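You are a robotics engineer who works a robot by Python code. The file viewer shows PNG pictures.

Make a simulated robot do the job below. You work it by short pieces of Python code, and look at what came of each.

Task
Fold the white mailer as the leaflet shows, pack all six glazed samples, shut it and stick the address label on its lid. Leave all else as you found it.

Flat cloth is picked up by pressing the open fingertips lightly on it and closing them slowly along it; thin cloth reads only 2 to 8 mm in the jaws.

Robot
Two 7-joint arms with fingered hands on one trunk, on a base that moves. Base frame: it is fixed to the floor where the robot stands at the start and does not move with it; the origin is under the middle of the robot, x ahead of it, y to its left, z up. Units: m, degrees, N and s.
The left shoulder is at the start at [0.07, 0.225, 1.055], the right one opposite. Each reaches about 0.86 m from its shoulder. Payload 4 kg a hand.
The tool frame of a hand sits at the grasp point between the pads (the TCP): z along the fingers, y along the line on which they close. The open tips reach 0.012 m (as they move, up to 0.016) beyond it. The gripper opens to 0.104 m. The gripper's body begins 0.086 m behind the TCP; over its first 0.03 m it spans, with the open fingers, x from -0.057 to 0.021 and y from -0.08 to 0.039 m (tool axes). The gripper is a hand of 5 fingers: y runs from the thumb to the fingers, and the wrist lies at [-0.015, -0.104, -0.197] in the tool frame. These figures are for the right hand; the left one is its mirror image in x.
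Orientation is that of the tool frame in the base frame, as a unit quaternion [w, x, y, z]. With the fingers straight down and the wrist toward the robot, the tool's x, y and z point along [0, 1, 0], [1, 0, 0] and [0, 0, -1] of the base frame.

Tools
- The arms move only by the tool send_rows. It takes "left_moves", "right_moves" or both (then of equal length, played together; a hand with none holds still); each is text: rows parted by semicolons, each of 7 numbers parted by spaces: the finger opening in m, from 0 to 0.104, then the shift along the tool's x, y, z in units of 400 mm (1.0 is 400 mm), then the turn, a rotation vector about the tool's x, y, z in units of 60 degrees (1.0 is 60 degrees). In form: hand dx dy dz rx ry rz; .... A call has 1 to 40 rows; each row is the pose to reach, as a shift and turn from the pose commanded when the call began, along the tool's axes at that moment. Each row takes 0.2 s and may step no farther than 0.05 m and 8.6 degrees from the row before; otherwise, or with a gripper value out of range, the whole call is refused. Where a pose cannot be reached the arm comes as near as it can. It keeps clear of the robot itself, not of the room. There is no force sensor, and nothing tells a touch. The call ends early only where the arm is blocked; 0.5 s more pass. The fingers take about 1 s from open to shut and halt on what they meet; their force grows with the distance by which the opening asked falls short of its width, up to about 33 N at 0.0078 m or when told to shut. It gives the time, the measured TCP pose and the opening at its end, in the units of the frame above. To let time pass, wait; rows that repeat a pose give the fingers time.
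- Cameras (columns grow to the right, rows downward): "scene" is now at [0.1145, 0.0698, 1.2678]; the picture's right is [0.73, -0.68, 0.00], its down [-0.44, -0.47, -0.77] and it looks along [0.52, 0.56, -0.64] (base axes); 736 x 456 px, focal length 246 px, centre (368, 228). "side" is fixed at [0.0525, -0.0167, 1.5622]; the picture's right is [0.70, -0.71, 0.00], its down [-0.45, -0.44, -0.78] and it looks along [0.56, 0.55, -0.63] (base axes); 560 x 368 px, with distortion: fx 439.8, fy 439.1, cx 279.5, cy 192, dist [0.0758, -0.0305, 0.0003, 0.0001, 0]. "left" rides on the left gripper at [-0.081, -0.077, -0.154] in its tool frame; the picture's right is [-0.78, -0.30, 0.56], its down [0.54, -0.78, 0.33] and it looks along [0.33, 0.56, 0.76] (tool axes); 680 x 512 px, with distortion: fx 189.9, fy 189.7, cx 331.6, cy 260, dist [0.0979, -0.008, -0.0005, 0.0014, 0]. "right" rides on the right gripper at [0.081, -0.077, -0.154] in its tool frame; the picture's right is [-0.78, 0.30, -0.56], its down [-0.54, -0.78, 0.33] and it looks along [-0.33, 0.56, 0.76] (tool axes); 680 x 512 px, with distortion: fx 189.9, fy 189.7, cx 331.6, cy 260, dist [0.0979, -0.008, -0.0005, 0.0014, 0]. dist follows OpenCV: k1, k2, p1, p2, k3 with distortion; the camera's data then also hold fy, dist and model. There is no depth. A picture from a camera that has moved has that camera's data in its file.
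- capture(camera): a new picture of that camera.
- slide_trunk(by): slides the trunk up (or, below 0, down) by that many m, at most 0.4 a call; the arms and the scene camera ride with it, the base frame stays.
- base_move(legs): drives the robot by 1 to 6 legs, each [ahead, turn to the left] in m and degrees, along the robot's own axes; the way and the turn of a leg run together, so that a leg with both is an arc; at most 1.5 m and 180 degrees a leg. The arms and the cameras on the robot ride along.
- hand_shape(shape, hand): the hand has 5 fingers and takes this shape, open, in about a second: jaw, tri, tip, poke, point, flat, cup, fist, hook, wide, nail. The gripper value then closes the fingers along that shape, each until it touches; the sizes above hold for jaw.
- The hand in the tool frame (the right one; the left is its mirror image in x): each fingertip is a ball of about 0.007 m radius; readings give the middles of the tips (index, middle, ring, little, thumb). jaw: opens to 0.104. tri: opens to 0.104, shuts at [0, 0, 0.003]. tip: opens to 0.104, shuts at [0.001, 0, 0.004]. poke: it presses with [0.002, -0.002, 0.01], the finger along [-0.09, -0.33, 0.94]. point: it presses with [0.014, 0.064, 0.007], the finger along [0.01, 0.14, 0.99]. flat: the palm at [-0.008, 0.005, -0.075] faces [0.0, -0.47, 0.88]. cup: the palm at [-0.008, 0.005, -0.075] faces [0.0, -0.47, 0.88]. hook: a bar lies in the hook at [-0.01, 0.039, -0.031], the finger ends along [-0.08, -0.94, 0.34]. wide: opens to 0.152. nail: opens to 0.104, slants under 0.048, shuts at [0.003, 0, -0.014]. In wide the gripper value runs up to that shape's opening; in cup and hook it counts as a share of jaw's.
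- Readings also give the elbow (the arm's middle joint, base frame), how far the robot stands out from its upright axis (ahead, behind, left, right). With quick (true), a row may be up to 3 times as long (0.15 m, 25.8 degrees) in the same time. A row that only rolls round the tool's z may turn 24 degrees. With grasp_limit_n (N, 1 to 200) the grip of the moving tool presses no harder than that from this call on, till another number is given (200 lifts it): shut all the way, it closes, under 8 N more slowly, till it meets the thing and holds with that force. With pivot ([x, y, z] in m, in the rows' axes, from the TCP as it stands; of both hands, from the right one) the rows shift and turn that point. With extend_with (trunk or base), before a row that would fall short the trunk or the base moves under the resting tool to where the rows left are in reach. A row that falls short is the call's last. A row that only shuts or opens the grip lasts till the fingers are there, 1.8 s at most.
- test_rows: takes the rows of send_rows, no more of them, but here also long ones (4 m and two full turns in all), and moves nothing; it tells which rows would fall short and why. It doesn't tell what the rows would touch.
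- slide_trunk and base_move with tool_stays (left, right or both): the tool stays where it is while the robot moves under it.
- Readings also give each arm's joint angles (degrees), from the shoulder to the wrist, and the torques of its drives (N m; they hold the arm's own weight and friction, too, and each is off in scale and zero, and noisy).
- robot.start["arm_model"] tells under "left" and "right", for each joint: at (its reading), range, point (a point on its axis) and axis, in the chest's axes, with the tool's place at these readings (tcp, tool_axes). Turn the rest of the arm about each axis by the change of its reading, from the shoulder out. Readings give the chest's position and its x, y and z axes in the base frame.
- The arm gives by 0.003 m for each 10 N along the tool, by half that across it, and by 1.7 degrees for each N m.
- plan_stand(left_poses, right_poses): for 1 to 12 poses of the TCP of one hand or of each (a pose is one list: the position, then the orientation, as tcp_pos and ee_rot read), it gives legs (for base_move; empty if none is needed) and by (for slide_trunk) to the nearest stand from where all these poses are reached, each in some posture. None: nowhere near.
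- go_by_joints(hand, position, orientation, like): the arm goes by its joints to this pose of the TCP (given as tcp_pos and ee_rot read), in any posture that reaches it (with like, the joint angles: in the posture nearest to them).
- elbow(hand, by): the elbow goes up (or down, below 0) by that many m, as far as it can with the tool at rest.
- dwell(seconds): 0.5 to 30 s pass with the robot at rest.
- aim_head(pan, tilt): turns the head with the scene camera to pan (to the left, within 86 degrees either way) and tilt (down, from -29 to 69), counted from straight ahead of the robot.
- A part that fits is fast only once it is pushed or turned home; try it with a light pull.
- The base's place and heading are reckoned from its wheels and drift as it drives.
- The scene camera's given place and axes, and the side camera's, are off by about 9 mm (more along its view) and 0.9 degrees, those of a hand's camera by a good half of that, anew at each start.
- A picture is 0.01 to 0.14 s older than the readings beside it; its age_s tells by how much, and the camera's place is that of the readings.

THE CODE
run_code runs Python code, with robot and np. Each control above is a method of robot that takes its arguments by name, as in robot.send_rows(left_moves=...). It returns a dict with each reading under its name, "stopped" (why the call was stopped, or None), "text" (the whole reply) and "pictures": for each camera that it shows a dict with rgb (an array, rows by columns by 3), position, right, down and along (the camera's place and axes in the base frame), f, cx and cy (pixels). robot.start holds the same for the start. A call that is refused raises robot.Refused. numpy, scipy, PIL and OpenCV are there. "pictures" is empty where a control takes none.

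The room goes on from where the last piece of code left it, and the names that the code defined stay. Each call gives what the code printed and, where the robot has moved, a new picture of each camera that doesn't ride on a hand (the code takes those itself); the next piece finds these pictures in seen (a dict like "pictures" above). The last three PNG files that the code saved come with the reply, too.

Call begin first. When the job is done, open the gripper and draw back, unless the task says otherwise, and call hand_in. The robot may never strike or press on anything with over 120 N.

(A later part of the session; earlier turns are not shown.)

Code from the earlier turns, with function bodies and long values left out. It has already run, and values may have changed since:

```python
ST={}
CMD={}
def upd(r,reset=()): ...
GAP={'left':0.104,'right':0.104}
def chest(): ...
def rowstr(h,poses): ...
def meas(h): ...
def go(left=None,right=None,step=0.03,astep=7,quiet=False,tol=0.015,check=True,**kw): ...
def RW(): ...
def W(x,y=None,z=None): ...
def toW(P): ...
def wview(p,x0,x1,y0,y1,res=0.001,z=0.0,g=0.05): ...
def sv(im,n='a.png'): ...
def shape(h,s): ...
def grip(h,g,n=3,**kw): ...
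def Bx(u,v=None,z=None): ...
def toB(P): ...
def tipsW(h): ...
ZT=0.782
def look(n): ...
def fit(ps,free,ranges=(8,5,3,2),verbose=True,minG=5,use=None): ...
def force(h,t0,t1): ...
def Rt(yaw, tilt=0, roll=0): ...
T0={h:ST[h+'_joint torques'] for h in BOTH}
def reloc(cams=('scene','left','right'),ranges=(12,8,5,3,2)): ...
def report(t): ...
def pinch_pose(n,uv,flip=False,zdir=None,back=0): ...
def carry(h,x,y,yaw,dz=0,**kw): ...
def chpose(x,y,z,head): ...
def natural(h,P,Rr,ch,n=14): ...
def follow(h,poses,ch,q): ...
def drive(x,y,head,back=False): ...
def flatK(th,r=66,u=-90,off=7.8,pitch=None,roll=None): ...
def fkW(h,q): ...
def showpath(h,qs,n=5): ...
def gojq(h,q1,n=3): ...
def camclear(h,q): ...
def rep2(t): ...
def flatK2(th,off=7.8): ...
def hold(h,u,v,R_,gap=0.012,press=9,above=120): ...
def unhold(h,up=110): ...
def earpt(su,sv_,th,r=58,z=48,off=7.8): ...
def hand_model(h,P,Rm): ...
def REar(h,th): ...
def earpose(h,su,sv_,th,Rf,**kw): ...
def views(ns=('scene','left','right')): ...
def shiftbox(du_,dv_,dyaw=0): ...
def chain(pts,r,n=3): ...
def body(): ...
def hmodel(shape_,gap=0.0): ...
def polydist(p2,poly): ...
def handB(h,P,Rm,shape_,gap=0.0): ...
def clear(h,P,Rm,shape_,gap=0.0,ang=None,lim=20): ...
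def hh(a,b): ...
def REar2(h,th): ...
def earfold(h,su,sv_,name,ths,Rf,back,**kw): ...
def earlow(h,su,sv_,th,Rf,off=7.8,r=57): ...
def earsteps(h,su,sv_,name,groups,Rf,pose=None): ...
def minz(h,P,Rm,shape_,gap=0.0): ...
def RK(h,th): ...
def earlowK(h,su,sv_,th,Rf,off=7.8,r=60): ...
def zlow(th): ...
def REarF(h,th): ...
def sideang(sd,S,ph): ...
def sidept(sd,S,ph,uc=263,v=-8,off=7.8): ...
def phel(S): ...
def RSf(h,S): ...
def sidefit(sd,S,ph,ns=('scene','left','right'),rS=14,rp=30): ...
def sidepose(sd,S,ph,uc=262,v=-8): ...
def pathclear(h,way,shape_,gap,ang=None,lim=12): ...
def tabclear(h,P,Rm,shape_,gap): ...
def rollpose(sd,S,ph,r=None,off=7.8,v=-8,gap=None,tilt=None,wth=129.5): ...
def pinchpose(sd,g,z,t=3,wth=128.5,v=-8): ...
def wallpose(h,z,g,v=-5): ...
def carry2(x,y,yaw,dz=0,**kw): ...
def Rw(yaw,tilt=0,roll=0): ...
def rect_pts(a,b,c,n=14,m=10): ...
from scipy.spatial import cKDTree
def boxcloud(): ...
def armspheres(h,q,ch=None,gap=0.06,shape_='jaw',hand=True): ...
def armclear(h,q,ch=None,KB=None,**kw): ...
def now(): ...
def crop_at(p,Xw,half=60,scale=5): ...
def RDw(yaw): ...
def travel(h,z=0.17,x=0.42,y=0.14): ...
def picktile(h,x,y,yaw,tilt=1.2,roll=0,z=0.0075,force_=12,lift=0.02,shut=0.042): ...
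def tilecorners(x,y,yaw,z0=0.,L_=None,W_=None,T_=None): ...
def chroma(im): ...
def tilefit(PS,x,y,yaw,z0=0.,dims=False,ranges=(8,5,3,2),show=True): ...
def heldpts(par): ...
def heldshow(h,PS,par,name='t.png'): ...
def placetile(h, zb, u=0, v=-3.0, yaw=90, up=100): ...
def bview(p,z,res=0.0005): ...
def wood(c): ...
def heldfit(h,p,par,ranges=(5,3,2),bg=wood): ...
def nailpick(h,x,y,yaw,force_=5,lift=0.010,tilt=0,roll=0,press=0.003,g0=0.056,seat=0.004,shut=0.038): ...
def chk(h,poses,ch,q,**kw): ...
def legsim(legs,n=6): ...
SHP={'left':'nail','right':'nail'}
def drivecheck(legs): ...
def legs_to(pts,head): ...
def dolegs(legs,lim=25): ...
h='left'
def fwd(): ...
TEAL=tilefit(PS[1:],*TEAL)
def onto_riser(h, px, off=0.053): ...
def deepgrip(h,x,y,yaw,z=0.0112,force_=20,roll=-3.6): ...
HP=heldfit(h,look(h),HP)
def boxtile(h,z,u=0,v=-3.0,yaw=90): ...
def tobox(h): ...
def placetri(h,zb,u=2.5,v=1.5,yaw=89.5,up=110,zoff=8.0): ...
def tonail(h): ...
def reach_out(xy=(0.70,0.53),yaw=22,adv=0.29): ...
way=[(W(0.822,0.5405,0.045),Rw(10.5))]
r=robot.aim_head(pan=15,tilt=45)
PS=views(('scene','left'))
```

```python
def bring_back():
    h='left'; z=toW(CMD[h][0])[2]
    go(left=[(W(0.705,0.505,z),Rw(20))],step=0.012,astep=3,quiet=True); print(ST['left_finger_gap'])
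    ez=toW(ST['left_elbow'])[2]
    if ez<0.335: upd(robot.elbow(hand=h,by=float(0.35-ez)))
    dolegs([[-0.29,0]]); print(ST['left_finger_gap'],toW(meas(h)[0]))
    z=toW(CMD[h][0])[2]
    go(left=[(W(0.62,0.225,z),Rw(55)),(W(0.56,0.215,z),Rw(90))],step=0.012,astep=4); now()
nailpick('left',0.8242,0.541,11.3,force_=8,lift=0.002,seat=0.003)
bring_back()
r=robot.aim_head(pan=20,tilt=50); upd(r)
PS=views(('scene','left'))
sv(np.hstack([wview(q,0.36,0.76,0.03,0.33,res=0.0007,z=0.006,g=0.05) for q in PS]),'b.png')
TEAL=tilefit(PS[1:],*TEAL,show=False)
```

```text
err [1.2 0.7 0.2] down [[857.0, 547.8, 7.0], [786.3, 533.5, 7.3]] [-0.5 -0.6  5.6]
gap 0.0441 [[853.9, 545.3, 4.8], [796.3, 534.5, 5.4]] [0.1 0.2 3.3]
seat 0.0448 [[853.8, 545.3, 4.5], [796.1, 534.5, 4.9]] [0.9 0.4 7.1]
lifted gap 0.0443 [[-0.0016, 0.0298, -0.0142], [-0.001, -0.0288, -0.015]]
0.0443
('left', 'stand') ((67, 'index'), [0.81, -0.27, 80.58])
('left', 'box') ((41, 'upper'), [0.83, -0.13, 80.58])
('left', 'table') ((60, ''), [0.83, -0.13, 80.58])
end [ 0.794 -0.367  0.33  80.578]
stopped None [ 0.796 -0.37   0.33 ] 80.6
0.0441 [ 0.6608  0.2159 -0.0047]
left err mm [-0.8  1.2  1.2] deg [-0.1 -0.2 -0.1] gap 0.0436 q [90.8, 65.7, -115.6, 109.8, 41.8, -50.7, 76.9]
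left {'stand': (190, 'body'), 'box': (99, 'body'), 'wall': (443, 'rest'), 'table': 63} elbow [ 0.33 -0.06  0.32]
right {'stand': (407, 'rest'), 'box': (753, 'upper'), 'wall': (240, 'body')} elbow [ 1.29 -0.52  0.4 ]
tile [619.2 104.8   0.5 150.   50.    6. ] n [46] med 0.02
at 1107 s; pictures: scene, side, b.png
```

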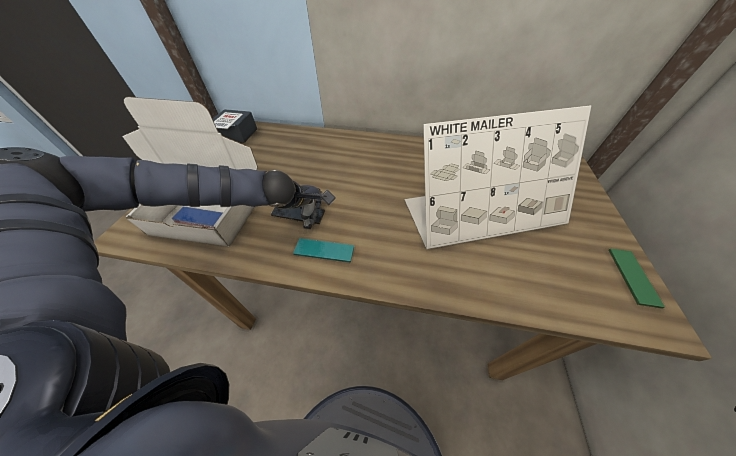

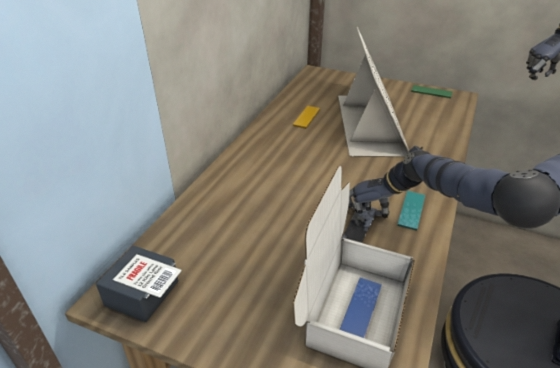

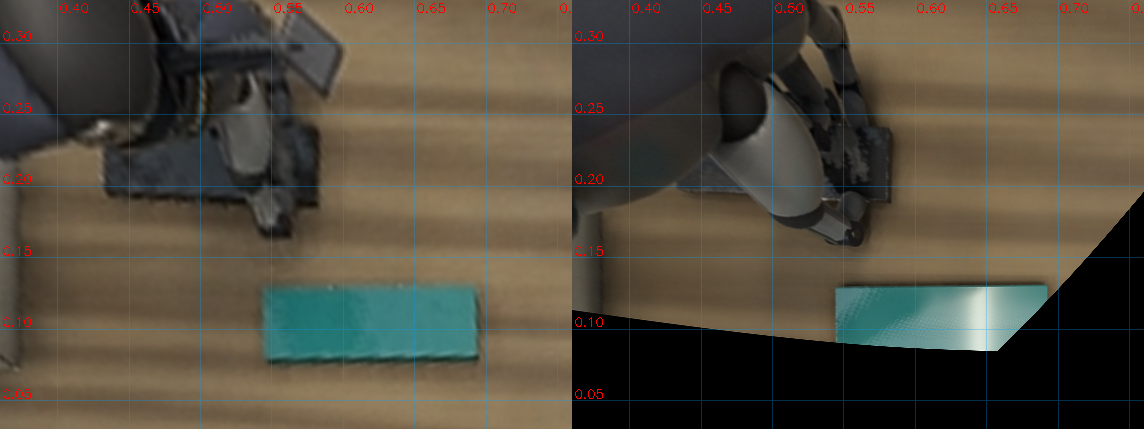

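```python
onto_riser('left',0.56)
shape(h,'tri'); SHP[h]='tri'; grip(h,0.07)
PS=views(('scene','left'))
sv(np.hstack([wview(q,0.40,0.72,0.03,0.2,res=0.0005,z=0.012,g=0.05) for q in PS]),'b.png')
fit(PS[:1],['x','y','yaw'],ranges=(6,4,2))
```

```text
lifted 0.0432 [0.018  0.0192]
over 0.0432 [0.5756 0.1058 0.0052]
fit n 460 med 0.21 (array([0.2446, 0.1514]), np.float64(0.4)) {}
at 1122 s; pictures: scene, side, a.png, b.png
```

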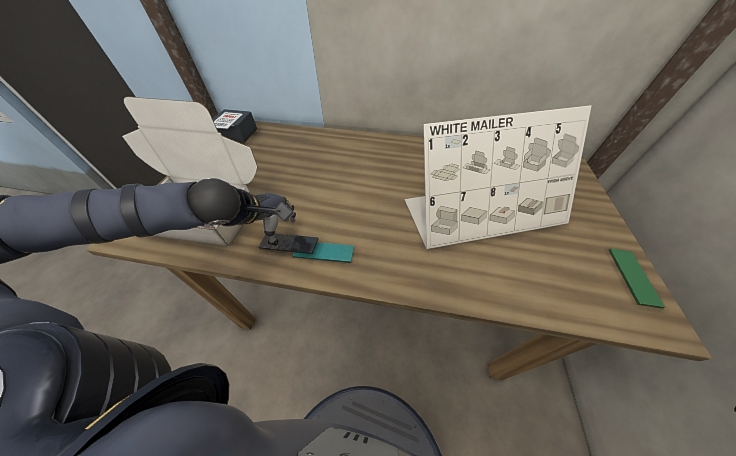

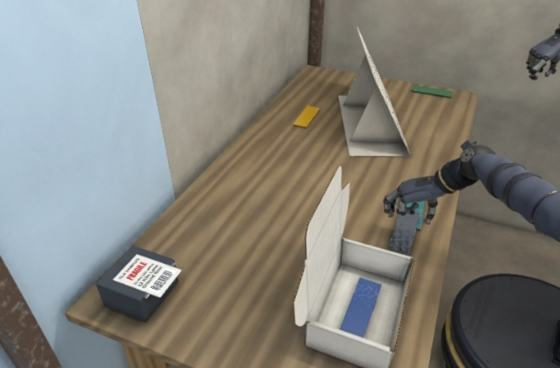

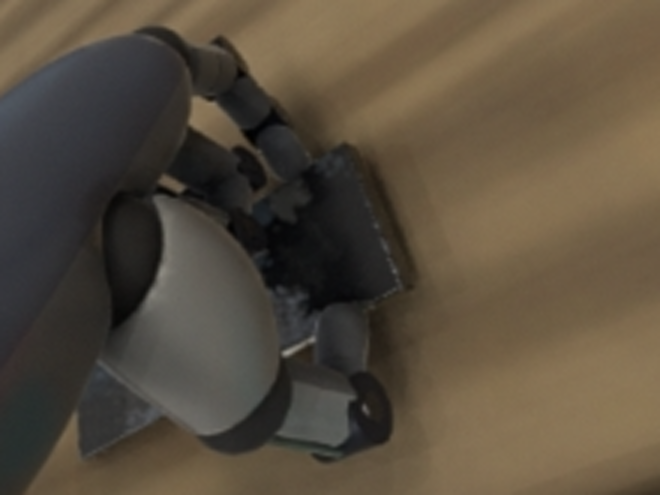

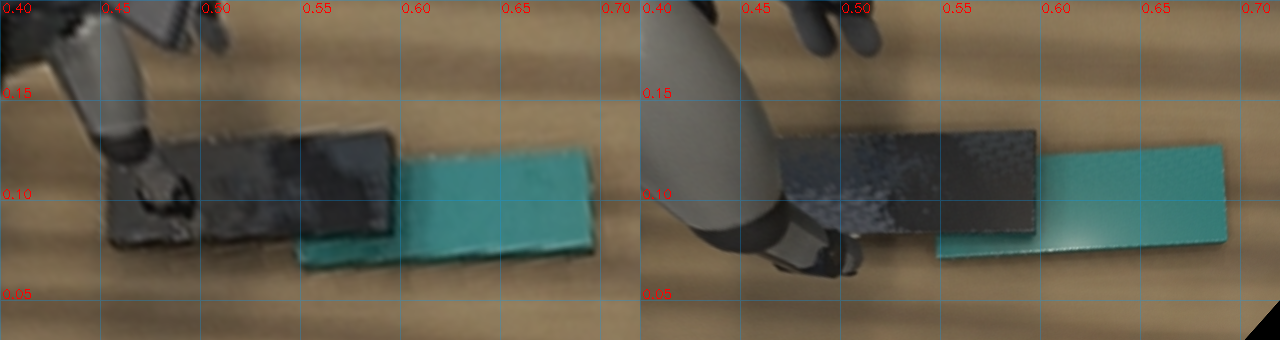

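```python
deepgrip('left',0.523,0.108,91)
P,Rm=CMD[h]; go(left=[(P+RW()@np.array([0.0,0.07,0]),Rm),(P+RW()@np.array([-0.02,0.03,0]),Rm)],step=0.015,quiet=True)
g=ST[h+'_finger_gap']; t=np.array(ST[h+'_fingertips']); span=((t[0,1]+t[1,1])/2-t[4,1])*1000; print(g,span)
HP=heldfit(h,look(h),[2,0,5,-2,1,0]); print(HP.round(1)); heldshow(h,views(('scene',h)),HP,'b.png')
assert span>58.3 and HP[2]<8
tobox('left')
fit(views(('scene','left')),['x','y','yaw'],ranges=(6,4,2))
go(left=[boxtile(h,108,v=1),boxtile(h,48,v=1)],step=0.012,quiet=True)
PS=views(('scene','left')); fit(PS,['x','y','yaw'],ranges=(4,3,2))
placetri('left',13.8,v=0.5,yaw=90,zoff=8.7)
PS=views(('scene','left')); fit(PS,['x','y','yaw'],ranges=(4,3,2))
sv(np.hstack([bview(p,20) for p in PS]),'a.png')
```

```text
err [ 0.9  1.1 -0.3] down [[531.5, 148.7, 9.1], [512.8, 148.5, 6.9], [523.6, 67.4, 7.9]] [ 0.4  1.1 -1.2]
gap 0.0429 [[531.4, 138.0, 8.7], [512.0, 138.2, 8.3], [523.2, 78.6, 7.4]]
lifted gap 0.0426 ZG 0.0112 [[-0.0094, 0.0299, 0.0036], [0.01, 0.0304, 0.0027], [-0.0003, -0.0294, 0.0034]]
0.0425 59.55
[-0.9  0.   1.   1.6  0.1  0. ]
{}
gap 0.0423 [103.5, 103.7, -102.7, 92.7, 87.5, -52.4, -1.0]
fit n 882 med 0.25 (array([0.245 , 0.1515]), np.float64(0.34)) {}
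fit n 835 med 0.24 (array([0.2456, 0.1509]), np.float64(0.37)) {}
tips [[-0.0094, 0.0299, 0.0036], [0.01, 0.0304, 0.0027], [-0.0009, -0.0292, 0.0018]] ymid 0.5
at [ 2.  -0.7 23.2] aim z 22.5 [-0.1  0.5  1.7]
open 0.0627 [[10.3, 37.3, 19.8], [-6.2, 38.1, 20.3], [2.2, -41.3, 19.0]]
fit n 1024 med 0.26 (array([0.2445, 0.1511]), np.float64(0.36)) {}
at 1144 s; pictures: scene, side, b.png, a.png
```

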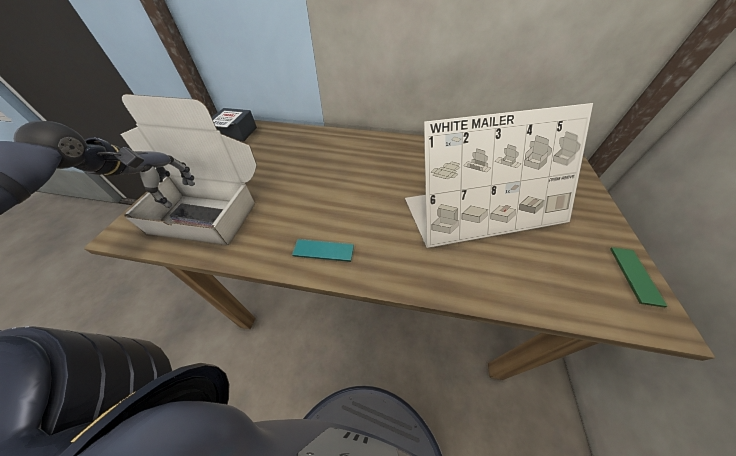

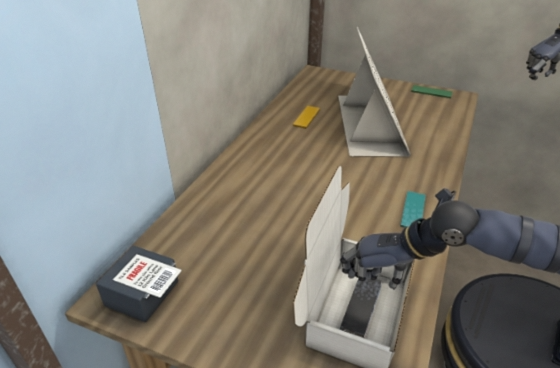

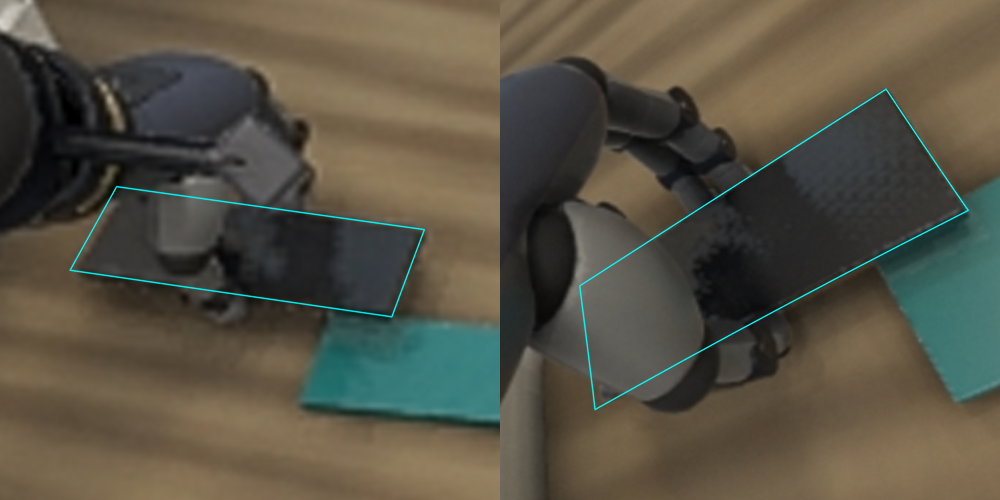

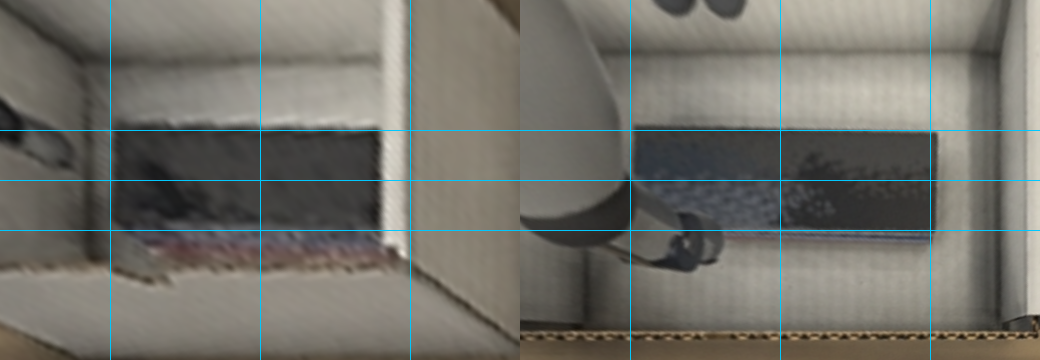

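```python
reach_out()
way=[(W(0.78,0.55,0.05),Rw(55)),(W(0.84,0.55,0.05),Rw(88)),(W(0.936,0.5425,0.04),Rw(90))]
Q=chk(h,[tuple(CMD[h])]+way+[(W(0.936,0.5425,-0.01),Rw(90))],chest(),ST[h+'_joint angles'],shape_='nail',gap=0.056)
go(left=way[:2],step=0.02); now()
PS=views(('scene','left'))
sv(wview(PS[1],0.7,1.3,0.3,0.72,res=0.0007,z=0.006,g=0.05),'b.png')
YEL=tilefit(PS[1:],0.988,0.5425,0)
```

```text
left err mm [ 0.3  1.5 -0.6] deg [-0.6 -0.1 -0.1] gap 0.0557 q [83.6, 55.6, -92.9, 87.0, 107.7, -50.0, -35.6]
left {'stand': (128, 'rest'), 'box': (94, 'fore'), 'wall': (408, 'rest'), 'table': 118} elbow [ 0.38 -0.01  0.36]
right {'stand': (409, 'rest'), 'box': (749, 'upper'), 'wall': (240, 'body')} elbow [ 1.29 -0.52  0.4 ]
('left', 'stand') ((98, 'index'), [0.81, -0.28, 80.58])
('left', 'box') ((56, 'upper'), [0.84, -0.13, 80.58])
('left', 'table') ((118, ''), [0.8, -0.32, 80.58])
end [ 0.843 -0.085  0.319 80.578]
stopped None [ 0.844 -0.083  0.317] 80.2
 reached 17 of 17
   [ 104.   52. -123.   87.  127.  -38.  -44.] {'stand': (191, 'body'), 'box': (65, 'upper'), 'wall': (124, 'body'), 'table': 116} elbow [0.43 0.28 0.36]
   [ 117.   31. -145.   95.   80.  -19.   49.] {'stand': (132, 'body'), 'box': (186, 'upper'), 'wall': (112, 'index'), 'table': 117} elbow [0.52 0.31 0.43]
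   [ 113.   19. -136.   94.   66.  -47.   98.] {'stand': (93, 'fore'), 'box': (214, 'upper'), 'wall': (97, 'index'), 'table': 116} elbow [0.59 0.33 0.43]
   [ 108.    4. -131.   82.   72.  -53.  100.] {'stand': (51, 'fore'), 'box': (238, 'upper'), 'wall': (104, 'index'), 'table': 106} elbow [0.68 0.34 0.4 ]
   [ 102.    3. -134.   79.   67.  -50.  104.] {'stand': (50, 'fore'), 'box': (235, 'upper'), 'wall': (104, 'index'), 'table': 56} elbow [0.69 0.35 0.37]
left err mm [-0.3 -0.3  0.3] deg [ 0.2 -0.3  0.4] gap 0.0557 q [99.7, 27.3, -116.4, 94.0, 57.2, -60.9, 89.4]
left {'stand': (98, 'fore'), 'box': (163, 'upper'), 'wall': (109, 'rest'), 'table': 115} elbow [0.55 0.34 0.36]
right {'stand': (189, 'rest'), 'box': (664, 'upper'), 'wall': (190, 'body'), 'table': 217} elbow [ 1.34 -0.24  0.4 ]
tile [992.3 543.9  -0.3 150.   50.    6. ] n [97] med 0.22
at 1159 s; pictures: scene, side, b.png, t.png
```

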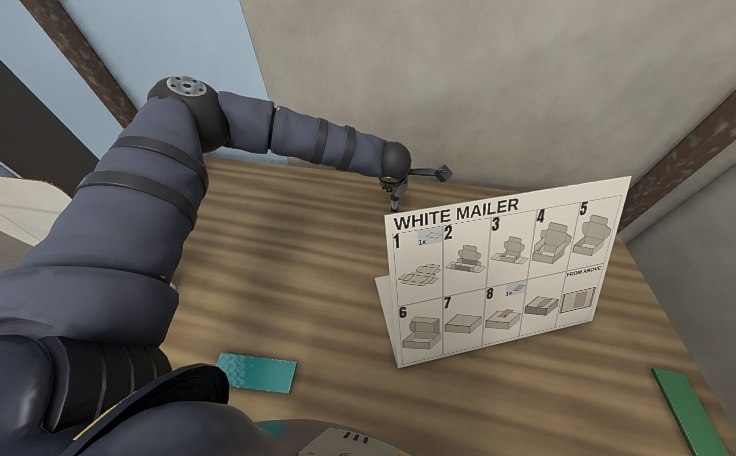

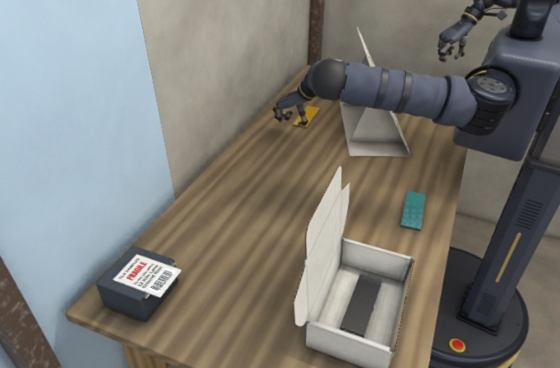

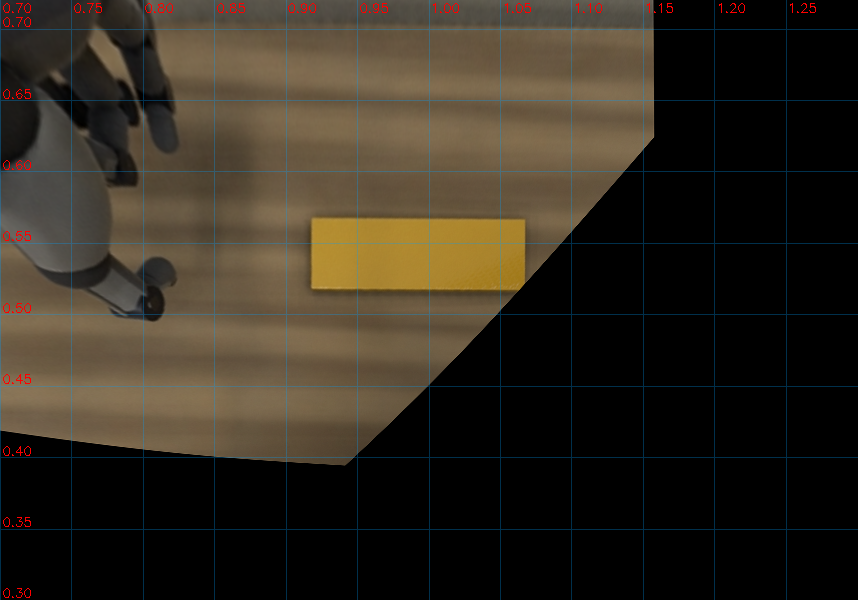

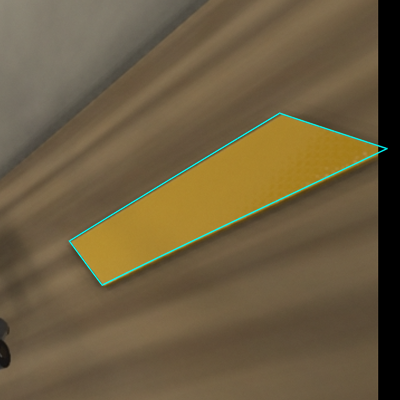

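```python
go(left=[(W(0.935,0.543,0.04),Rw(89.7))],step=0.015,quiet=True); now()
assert armclear(h,ST[h+'_joint angles'],shape_='nail',gap=0.056)['stand'][0]>30
nailpick('left',0.935,0.543,89.7,force_=8,lift=0.002,seat=0.003); now()
z=toW(CMD[h][0])[2]
go(left=[(W(0.72,0.543,z),Rw(89.7))],step=0.012,quiet=True); now(); print(ST[h+'_finger_gap'])
def nailrelease(h,up=0.035):
    P,Rm=CMD[h]; dz=np.array([0,0,0.001]); P=P.copy(); P[2]=ZT-0.0075
    rows=[(P,Rm,GAP[h]),(P+dz*0.5,Rm,0.050),(P+dz*1.5,Rm,0.053),(P+dz*4,Rm,0.057),(P+dz*5,Rm,0.057),(P+dz*5,Rm,0.057)]
    r=robot.send_rows(**{h+'_moves':rowstr(h,rows)},grasp_limit_n=200); upd(r); CMD[h]=[rows[-1][0],Rm]; GAP[h]=0.057
    go(**{h:[(P+dz*20,Rm),(P+[0,0,up+0.008],Rm)]},step=0.007,quiet=True)
nailrelease(h)
go(left=[(W(0.825,0.543,0.04),Rw(89.7),0.056)],step=0.02,quiet=True)
PS=views(('scene','left'))
sv(np.hstack([wview(q,0.65,0.95,0.45,0.65,res=0.0005,z=0.006,g=0.05) for q in PS]),'b.png')
YEL=tilefit(PS,0.7775,0.543,0,show=False)
```

```text
left {'stand': (58, 'fore'), 'box': (205, 'upper'), 'wall': (117, 'rest'), 'table': 107} elbow [0.64 0.35 0.35]
right {'stand': (190, 'rest'), 'box': (665, 'upper'), 'wall': (191, 'body'), 'table': 218} elbow [ 1.34 -0.24  0.4 ]
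err [ 1.1  0.9 -1.6] down [[934.9, 576.9, 6.8], [934.8, 505.7, 6.9]] [-1.6 -1.8  6.6]
gap 0.0494 [[936.4, 572.6, 4.8], [935.0, 512.7, 6.7]] [ 0.1 -0.7  5.4]
seat 0.0447 [[935.3, 570.5, 4.1], [935.2, 510.4, 5.8]] [-0.9 -1.8  7.9]
lifted gap 0.0444 [[-0.0007, 0.0297, -0.0134], [-0.0004, -0.03, -0.0139]]
left {'stand': (63, 'fore'), 'box': (200, 'upper'), 'wall': (118, 'rest'), 'table': 62} elbow [0.65 0.35 0.32]
right {'stand': (190, 'rest'), 'box': (665, 'upper'), 'wall': (190, 'body'), 'table': 217} elbow [ 1.34 -0.24  0.39]
left {'stand': (157, 'body'), 'box': (95, 'upper'), 'wall': (117, 'rest'), 'table': 64} elbow [0.47 0.31 0.34]
right {'stand': (190, 'rest'), 'box': (663, 'upper'), 'wall': (192, 'body'), 'table': 219} elbow [ 1.34 -0.24  0.39]
0.0444
tile [778.3 544.4   0.  150.   50.    6. ] n [73, 48] med 0.25
at 1176 s; pictures: scene, side, b.png
```

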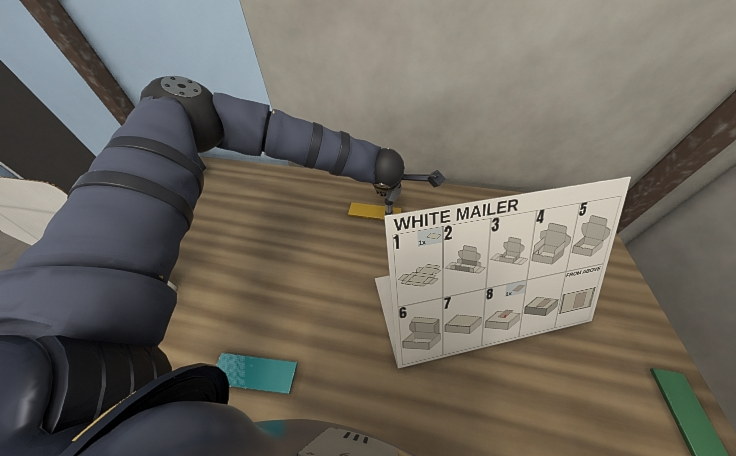

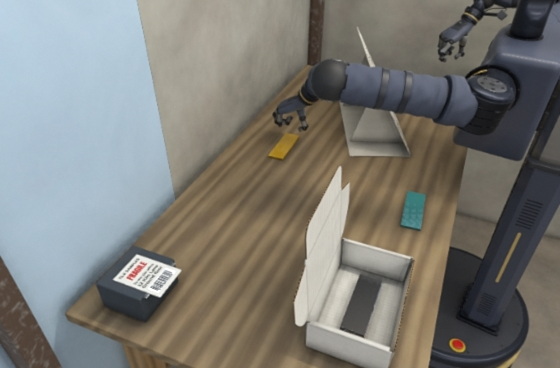

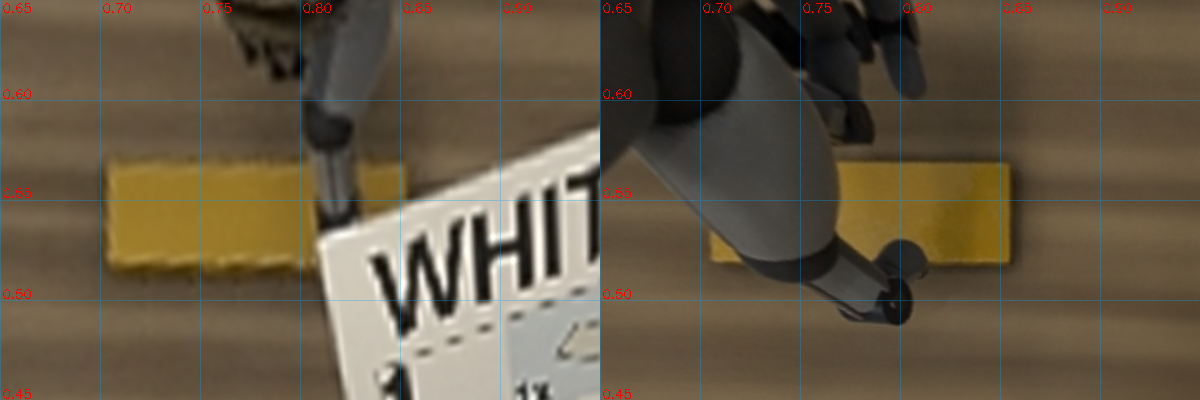

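```python
nailpick('left',0.833,0.544,90,force_=8,lift=0.002,seat=0.003)
z=toW(CMD[h][0])[2]; go(left=[(W(0.76,0.525,z),Rw(55))],step=0.012,astep=3,quiet=True)
bring_back()
r=robot.aim_head(pan=20,tilt=50); upd(r)
PS=views(('scene','left'))
sv(np.hstack([wview(q,0.36,0.76,0.03,0.33,res=0.0007,z=0.006,g=0.05) for q in PS]),'b.png')
TEAL=tilefit(PS,0.625,0.100,3,show=False)
```

```text
err [1.2 1.  1.2] down [[834.0, 578.9, 5.8], [834.2, 507.5, 7.0]] [-0.4 -1.2  7.7]
gap 0.0441 [[834.6, 573.3, 5.7], [834.8, 514.4, 7.3]] [-1.1 -1.6  5.6]
seat 0.0439 [[834.7, 573.2, 5.5], [834.9, 514.3, 7.1]] [-2.2 -2.7 10.7]
lifted gap 0.0439 [[-0.0011, 0.0294, -0.0133], [-0.0006, -0.0296, -0.0136]]
0.044
('left', 'stand') ((66, 'index'), [0.81, -0.27, 80.18])
('left', 'box') ((48, 'upper'), [0.84, -0.13, 80.18])
('left', 'table') ((59, ''), [0.84, -0.13, 80.18])
end [ 0.796 -0.369  0.316 80.178]
stopped None [ 0.794 -0.368  0.318] 80.1
0.0447 [ 0.6554  0.2196 -0.0052]
left err mm [-0.6  1.5 -1.4] deg [ 0.2 -0.1  0.2] gap 0.0439 q [97.2, 65.4, -121.9, 111.6, 42.3, -50.5, 79.3]
left {'stand': (190, 'body'), 'box': (98, 'body'), 'wall': (445, 'index'), 'table': 61} elbow [ 0.32 -0.06  0.32]
right {'stand': (406, 'rest'), 'box': (746, 'upper'), 'wall': (240, 'body')} elbow [ 1.29 -0.52  0.39]
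tile [619.1 103.4   3.3 150.   50.    6. ] n [98, 44] med 0.25
at 1197 s; pictures: scene, side, b.png
```

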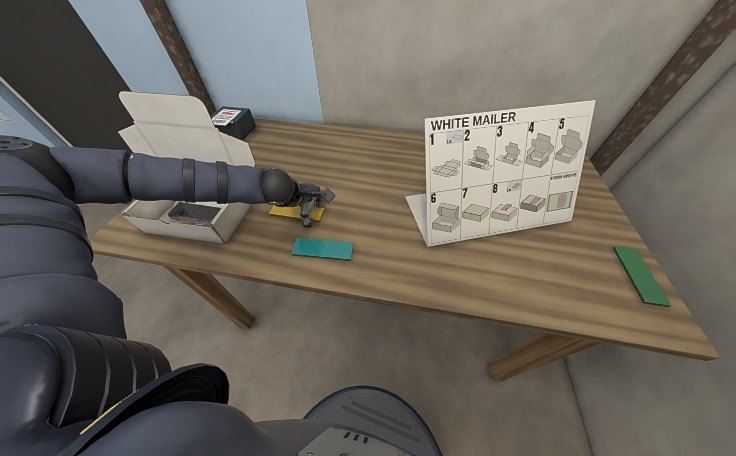

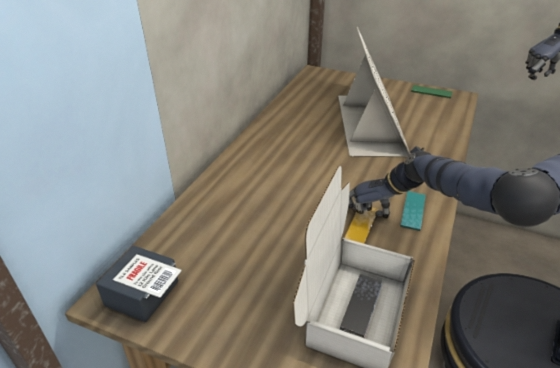

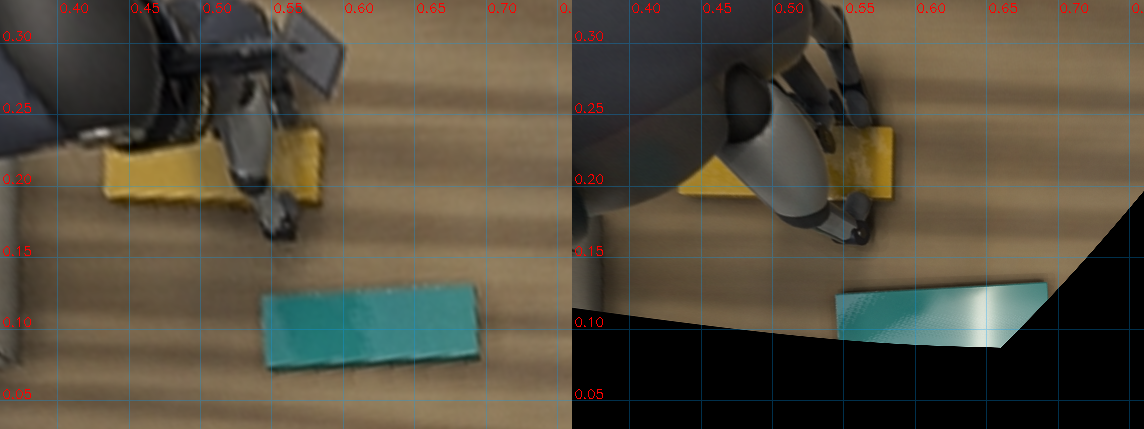

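```python
def onto_riser(h,off=0.053,zl=0.008):
    P,Rm=CMD[h]; p=toW(P); xt=TEAL[0]-0.075-0.022+off; yt=TEAL[1]-0.04*np.sin(np.radians(TEAL[2])); Rr=Rw(90+TEAL[2]*0.5)
    go(**{h:[(W(p[0],p[1],-0.0125),Rm)]*2},step=0.002,quiet=True)
    go(**{h:[(W(p[0],p[1],zl),Rm)]},step=0.004,quiet=True); print('lifted',ST[h+'_finger_gap'],toW(tipsW(h))[[0,4],2].round(4))
    go(**{h:[(W(xt,yt,zl),Rr)]},step=0.01,quiet=True); print('over',ST[h+'_finger_gap'],toW(meas(h)[0]).round(4))
    go(**{h:[(W(xt,yt,-0.002),Rr)]},step=0.002,quiet=True)
    P,Rm=CMD[h]; dz=np.array([0,0,0.001])
    rows=[(P+dz*0.5,Rm,0.050),(P+dz*1.5,Rm,0.053),(P+dz*4,Rm,0.057),(P+dz*5,Rm,0.057),(P+dz*5,Rm,0.057)]
    r=robot.send_rows(**{h+'_moves':rowstr(h,rows)},grasp_limit_n=200); upd(r); CMD[h]=[rows[-1][0],Rm]; GAP[h]=0.057
    go(**{h:[(P+dz*25,Rm)]},step=0.005,quiet=True)
    go(**{h:[(W(xt-off,yt,0.06),Rm)]},step=0.02,quiet=True)
    shape(h,'tri'); SHP[h]='tri'; grip(h,0.07)
    PS=views(('scene','left'))
    sv(np.hstack([wview(q,0.40,0.72,0.03,0.2,res=0.0005,z=0.012,g=0.05) for q in PS]),'b.png')
    fit(PS[:1],['x','y','yaw'],ranges=(6,4,2))
onto_riser('left')
```

```text
lifted 0.0437 [0.0198 0.0194]
over 0.0437 [0.5749 0.1025 0.0069]
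fit n 496 med 0.23 (array([0.2443, 0.1536]), np.float64(0.36)) {}
at 1211 s; pictures: scene, side, b.png
```

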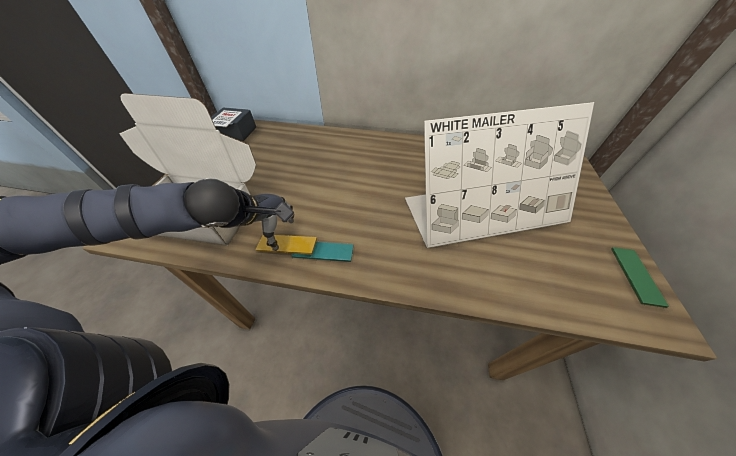

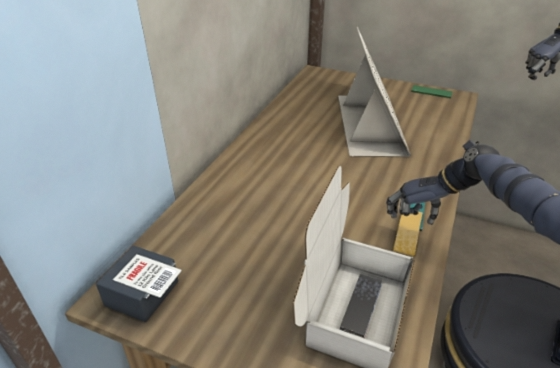

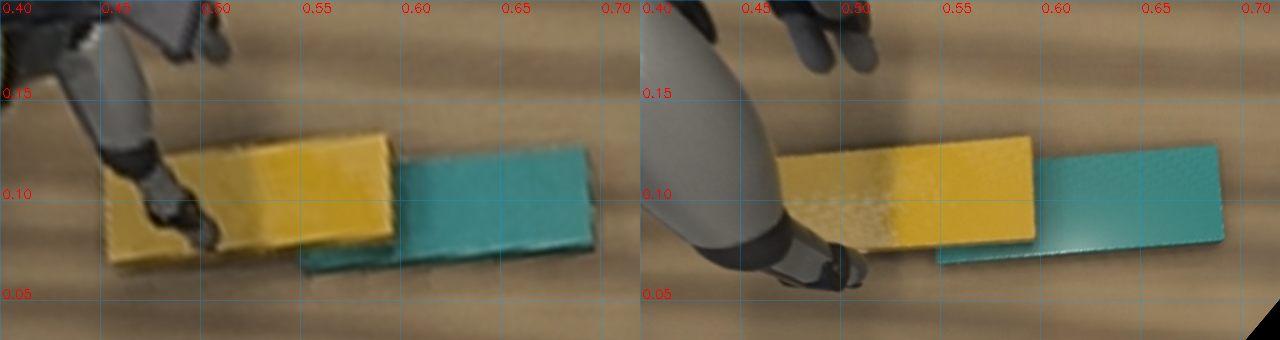

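```python
def pack(x,y,yaw,zb):
    h='left'; deepgrip(h,x,y,yaw)
    P,Rm=CMD[h]; go(left=[(P+RW()@np.array([0.0,0.07,0]),Rm),(P+RW()@np.array([-0.02,0.045,0]),Rm)],step=0.015,quiet=True)
    g=ST[h+'_finger_gap']; t=np.array(ST[h+'_fingertips']); span=((t[0,1]+t[1,1])/2-t[4,1])*1000; print(g,span)
    HP=heldfit(h,look(h),[1,0,4,-1,0.5,0]); print(HP.round(1)); heldshow(h,views(('scene',h)),HP,'b.png')
    assert span>58.0 and HP[2]<8
    tobox(h)
    fit(views(('scene','left')),['x','y','yaw'],ranges=(6,4,2))
    go(left=[boxtile(h,108,v=1),boxtile(h,zb+34,v=1)],step=0.012,quiet=True)
    PS=views(('scene','left')); fit(PS,['x','y','yaw'],ranges=(4,3,2))
    placetri(h,zb,u=1.5,v=1.0,yaw=90,zoff=8.3)
    PS=views(('scene','left')); fit(PS,['x','y','yaw'],ranges=(4,3,2))
    sv(np.hstack([bview(p,zb+6.1) for p in PS]),'a.png')
pack(0.5215,0.1005,94.2,19.9)
```

```text
err [ 0.5 -0.3 -2. ] down [[526.4, 144.2, 8.1], [508.5, 144.0, 8.0], [524.0, 60.7, 7.1]] [ 1.1  1.3 -1.8]
gap 0.0421 [[528.3, 132.6, 8.3], [510.1, 132.4, 7.6], [522.7, 73.2, 7.5]]
lifted gap 0.0416 ZG 0.0113 [[-0.0092, 0.0292, 0.0042], [0.009, 0.0303, 0.0039], [0.0006, -0.0297, 0.0031]]
0.0416 59.45
[-0.6  0.   6.2 -3.6  2.2  0. ]
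{}
gap 0.0416 [97.3, 103.8, -97.8, 93.3, 88.7, -51.2, -0.6]
fit n 868 med 0.31 (array([0.2436, 0.152 ]), np.float64(0.37)) {}
fit n 929 med 0.26 (array([0.2448, 0.1522]), np.float64(0.45)) {}
tips [[-0.0092, 0.0292, 0.0042], [0.009, 0.0303, 0.0039], [0.0006, -0.0297, 0.0031]] ymid 0.0
at [ 2.4 -0.1 33.4] aim z 28.2 [ 0.5 -0.2 10.2]
open 0.0634 [[9.7, 38.8, 25.6], [-8.1, 40.5, 26.0], [0.3, -39.6, 25.1]]
fit n 1022 med 0.25 (array([0.2454, 0.1526]), np.float64(0.4)) {}
at 1232 s; pictures: scene, side, b.png, a.png
```

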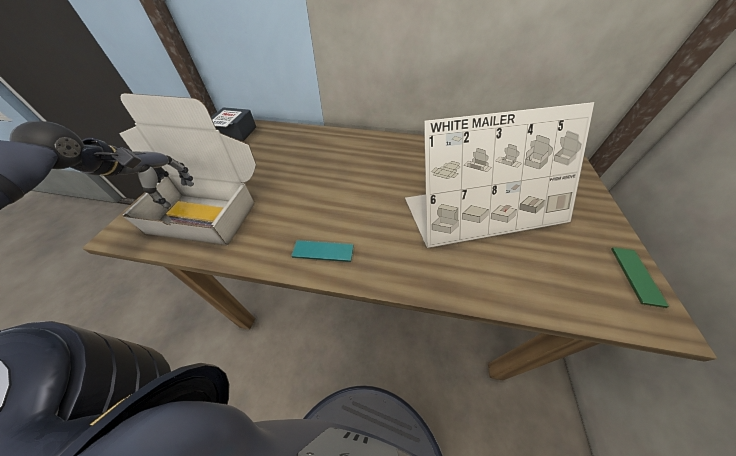

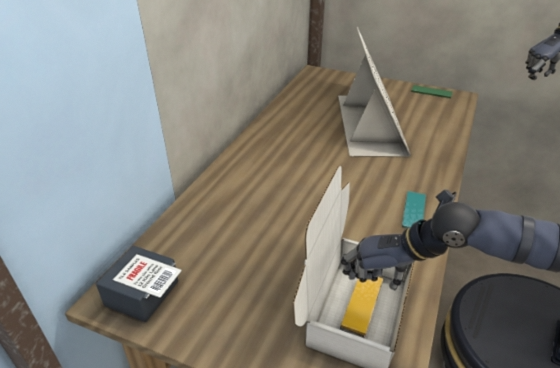

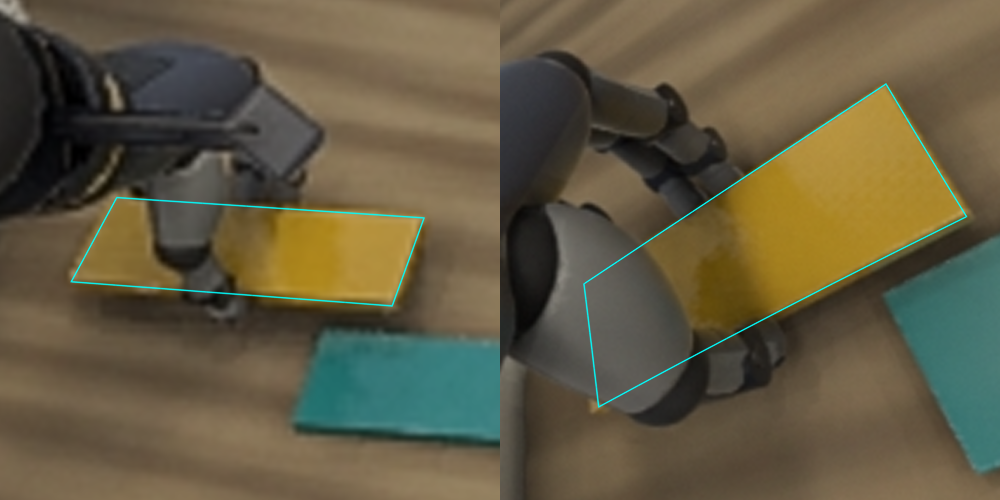

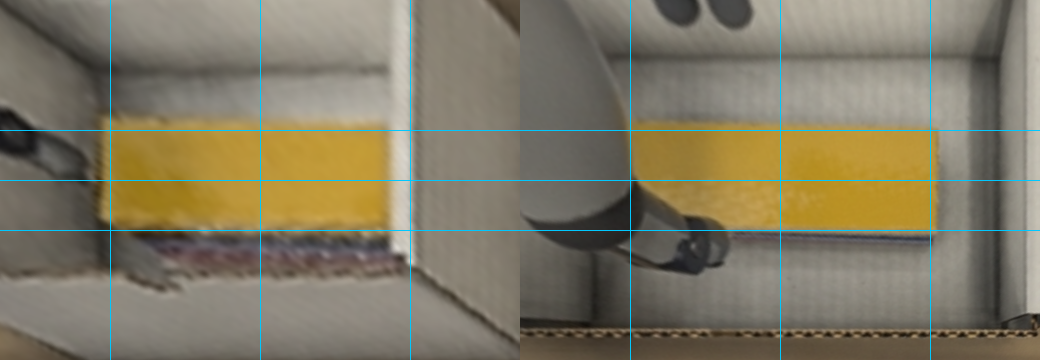

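```python
go(left=[boxtile('left',120,v=-25),(W(0.48,0.12,0.12),Rw(70))],quiet=True); tonail('left')
reloc(cams=('scene',),ranges=(5,3,2))
dolegs([[0.07,0]])
r=robot.aim_head(pan=-30,tilt=45); upd(r); p=look('scene')
sv(wview(p,1.0,1.5,-0.05,0.5,res=0.0007,z=0.007,g=0.05),'b.png')
TT=0.007
GREEN=tilefit([p],1.36,0.18,100,ranges=(16,10,6,3,2))
h='right'; print(toW(CMD[h][0]),ST[h+'_joint angles'])
```

```text
reloc -0.13 [ 0.8 -0.9  0. ] chest [ 0.797 -0.366  0.318] heading 80.2
('left', 'box') ((33, 'body'), [0.81, -0.3, 80.21])
end [ 0.809 -0.297  0.318 80.207]
stopped None [ 0.807 -0.298  0.318] 80.3
tile [1366.6  158.9   89.8  150.    50.     7. ] n [98] med 0.02
[ 1.27   -0.091   0.1512] [63.2, 122.1, -69.1, 123.5, 134.3, -62.1, -66.6]
at 1242 s; pictures: scene, side, b.png, t.png
```

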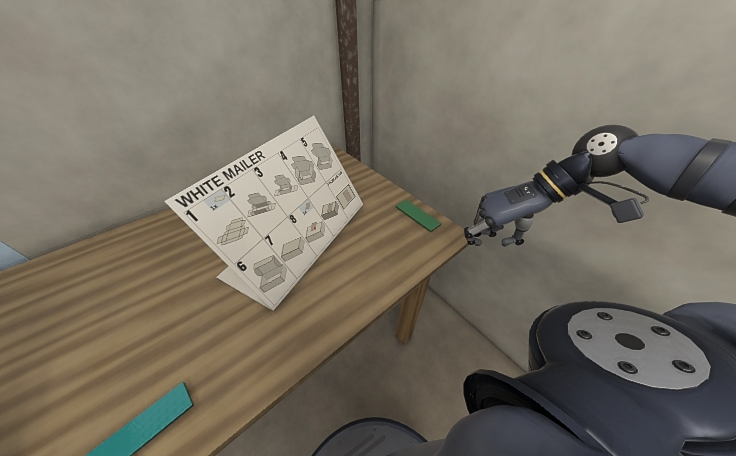

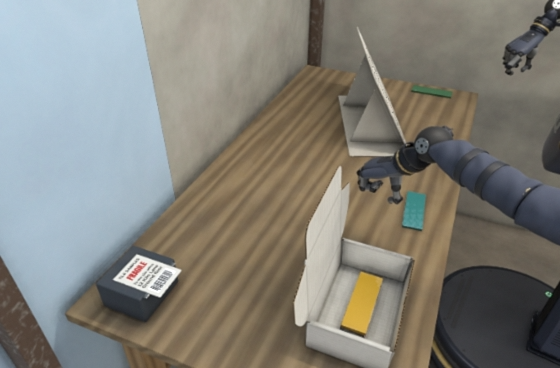

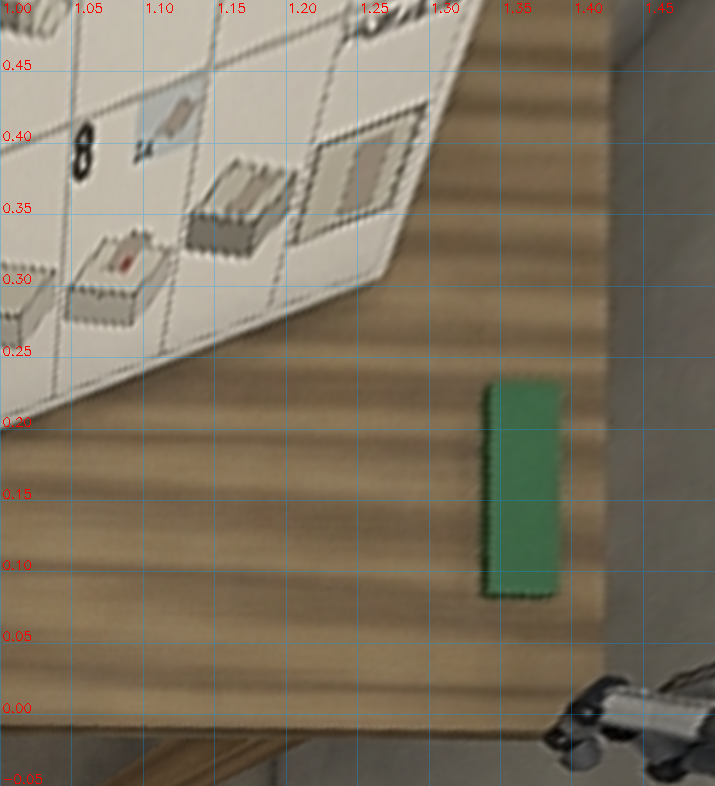

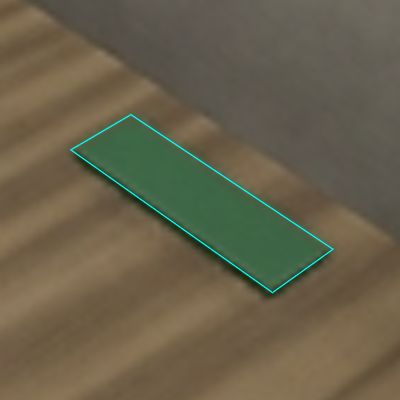

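```python
go(left=[(W(0.50,0.13,0.12),Rw(70))],quiet=True)
way=[(W(1.33,0.03,0.10),Rw(165)),(W(1.366,0.106,0.04),Rw(180))]
path2=[(W(1.366,0.106,-0.008),Rw(180)),(W(1.26,0.085,-0.006),Rw(150)),(W(1.15,0.06,-0.006),Rw(100)),(W(1.05,0.055,-0.006),Rw(90)),(W(0.85,0.055,-0.006),Rw(90)),(W(0.73,0.10,-0.006),Rw(90))]
KB=cKDTree(boxcloud()); chk(h,[tuple(CMD[h])]+way+path2,chest(),ST[h+'_joint angles'],shape_='nail',gap=0.056)
grip(h,0.066,n=4); grip(h,0.056,n=5)
go(right=way); now()
PS=views(('scene','right'))
sv(np.hstack([wview(q,1.25,1.5,0.0,0.3,res=0.0005,z=0.007,g=0.05) for q in PS]),'b.png')
GREEN=tilefit(PS[1:],*GREEN)
```

```text
reached 33 of 33
   [ 63. 122. -69. 123. 134. -62. -66.] {'stand': (357, 'index'), 'box': (723, 'upper'), 'wall': (228, 'body')} elbow [ 1.3  -0.45  0.4 ]
   [ 61.  87. -63.  89. 126. -84. -86.] {'stand': (270, 'index'), 'box': (723, 'upper'), 'wall': (151, 'body'), 'table': 166} elbow [ 1.37 -0.29  0.31]
   [  65.   64.  -64.   56.  114.  -99. -107.] {'stand': (193, 'rest'), 'box': (723, 'upper'), 'wall': (115, 'body'), 'table': 106} elbow [ 1.35 -0.16  0.26]
   [  61.   61.  -65.   52.  114.  -95. -112.] {'stand': (176, 'rest'), 'box': (723, 'upper'), 'wall': (115, 'body'), 'table': 58} elbow [ 1.34 -0.16  0.24]
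   [ 49.  79. -65.  95. 117. -57. -69.] {'stand': (155, 'index'), 'box': (723, 'upper'), 'wall': (209, 'upper'), 'table': 60} elbow [ 1.37 -0.25  0.27]
   [ 44.  83. -70. 132.  41. -46.  46.] {'stand': (120, 'index'), 'box': (688, 'body'), 'wall': (208, 'upper'), 'table': 61} elbow [ 1.37 -0.27  0.28]
   [ 43.  62. -71. 141.  24. -76.  69.] {'stand': (90, 'index'), 'box': (580, 'body'), 'wall': (237, 'upper'), 'table': 61} elbow [ 1.34 -0.19  0.2 ]
   [  45.   18.  -81.  130.   12. -108.   78.] {'stand': (39, 'index'), 'box': (390, 'body'), 'wall': (418, 'upper'), 'table': 61} elbow [ 1.16 -0.06  0.09]
   [  48.   -4.  -82.  107.   12. -106.   78.] {'stand': (93, 'body'), 'box': (265, 'body'), 'wall': (520, 'upper'), 'table': 46} elbow [ 1.04 -0.02  0.1 ]
right err mm [-1.3  0.6 -0.5] deg [-0.1  0.2 -0. ] gap 0.0558 q [64.5, 63.5, -62.9, 56.1, 114.0, -99.3, -107.2]
left {'stand': (308, 'index'), 'box': (65, 'rest'), 'wall': (518, 'rest'), 'table': 186} elbow [ 0.27 -0.22  0.32]
right {'stand': (171, 'rest'), 'box': (723, 'upper'), 'wall': (115, 'body'), 'table': 106} elbow [ 1.35 -0.17  0.25]
tile [1372.8  161.2   88.7  150.    50.     7. ] n [48] med 0.11
at 1248 s; pictures: scene, side, b.png, t.png
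```

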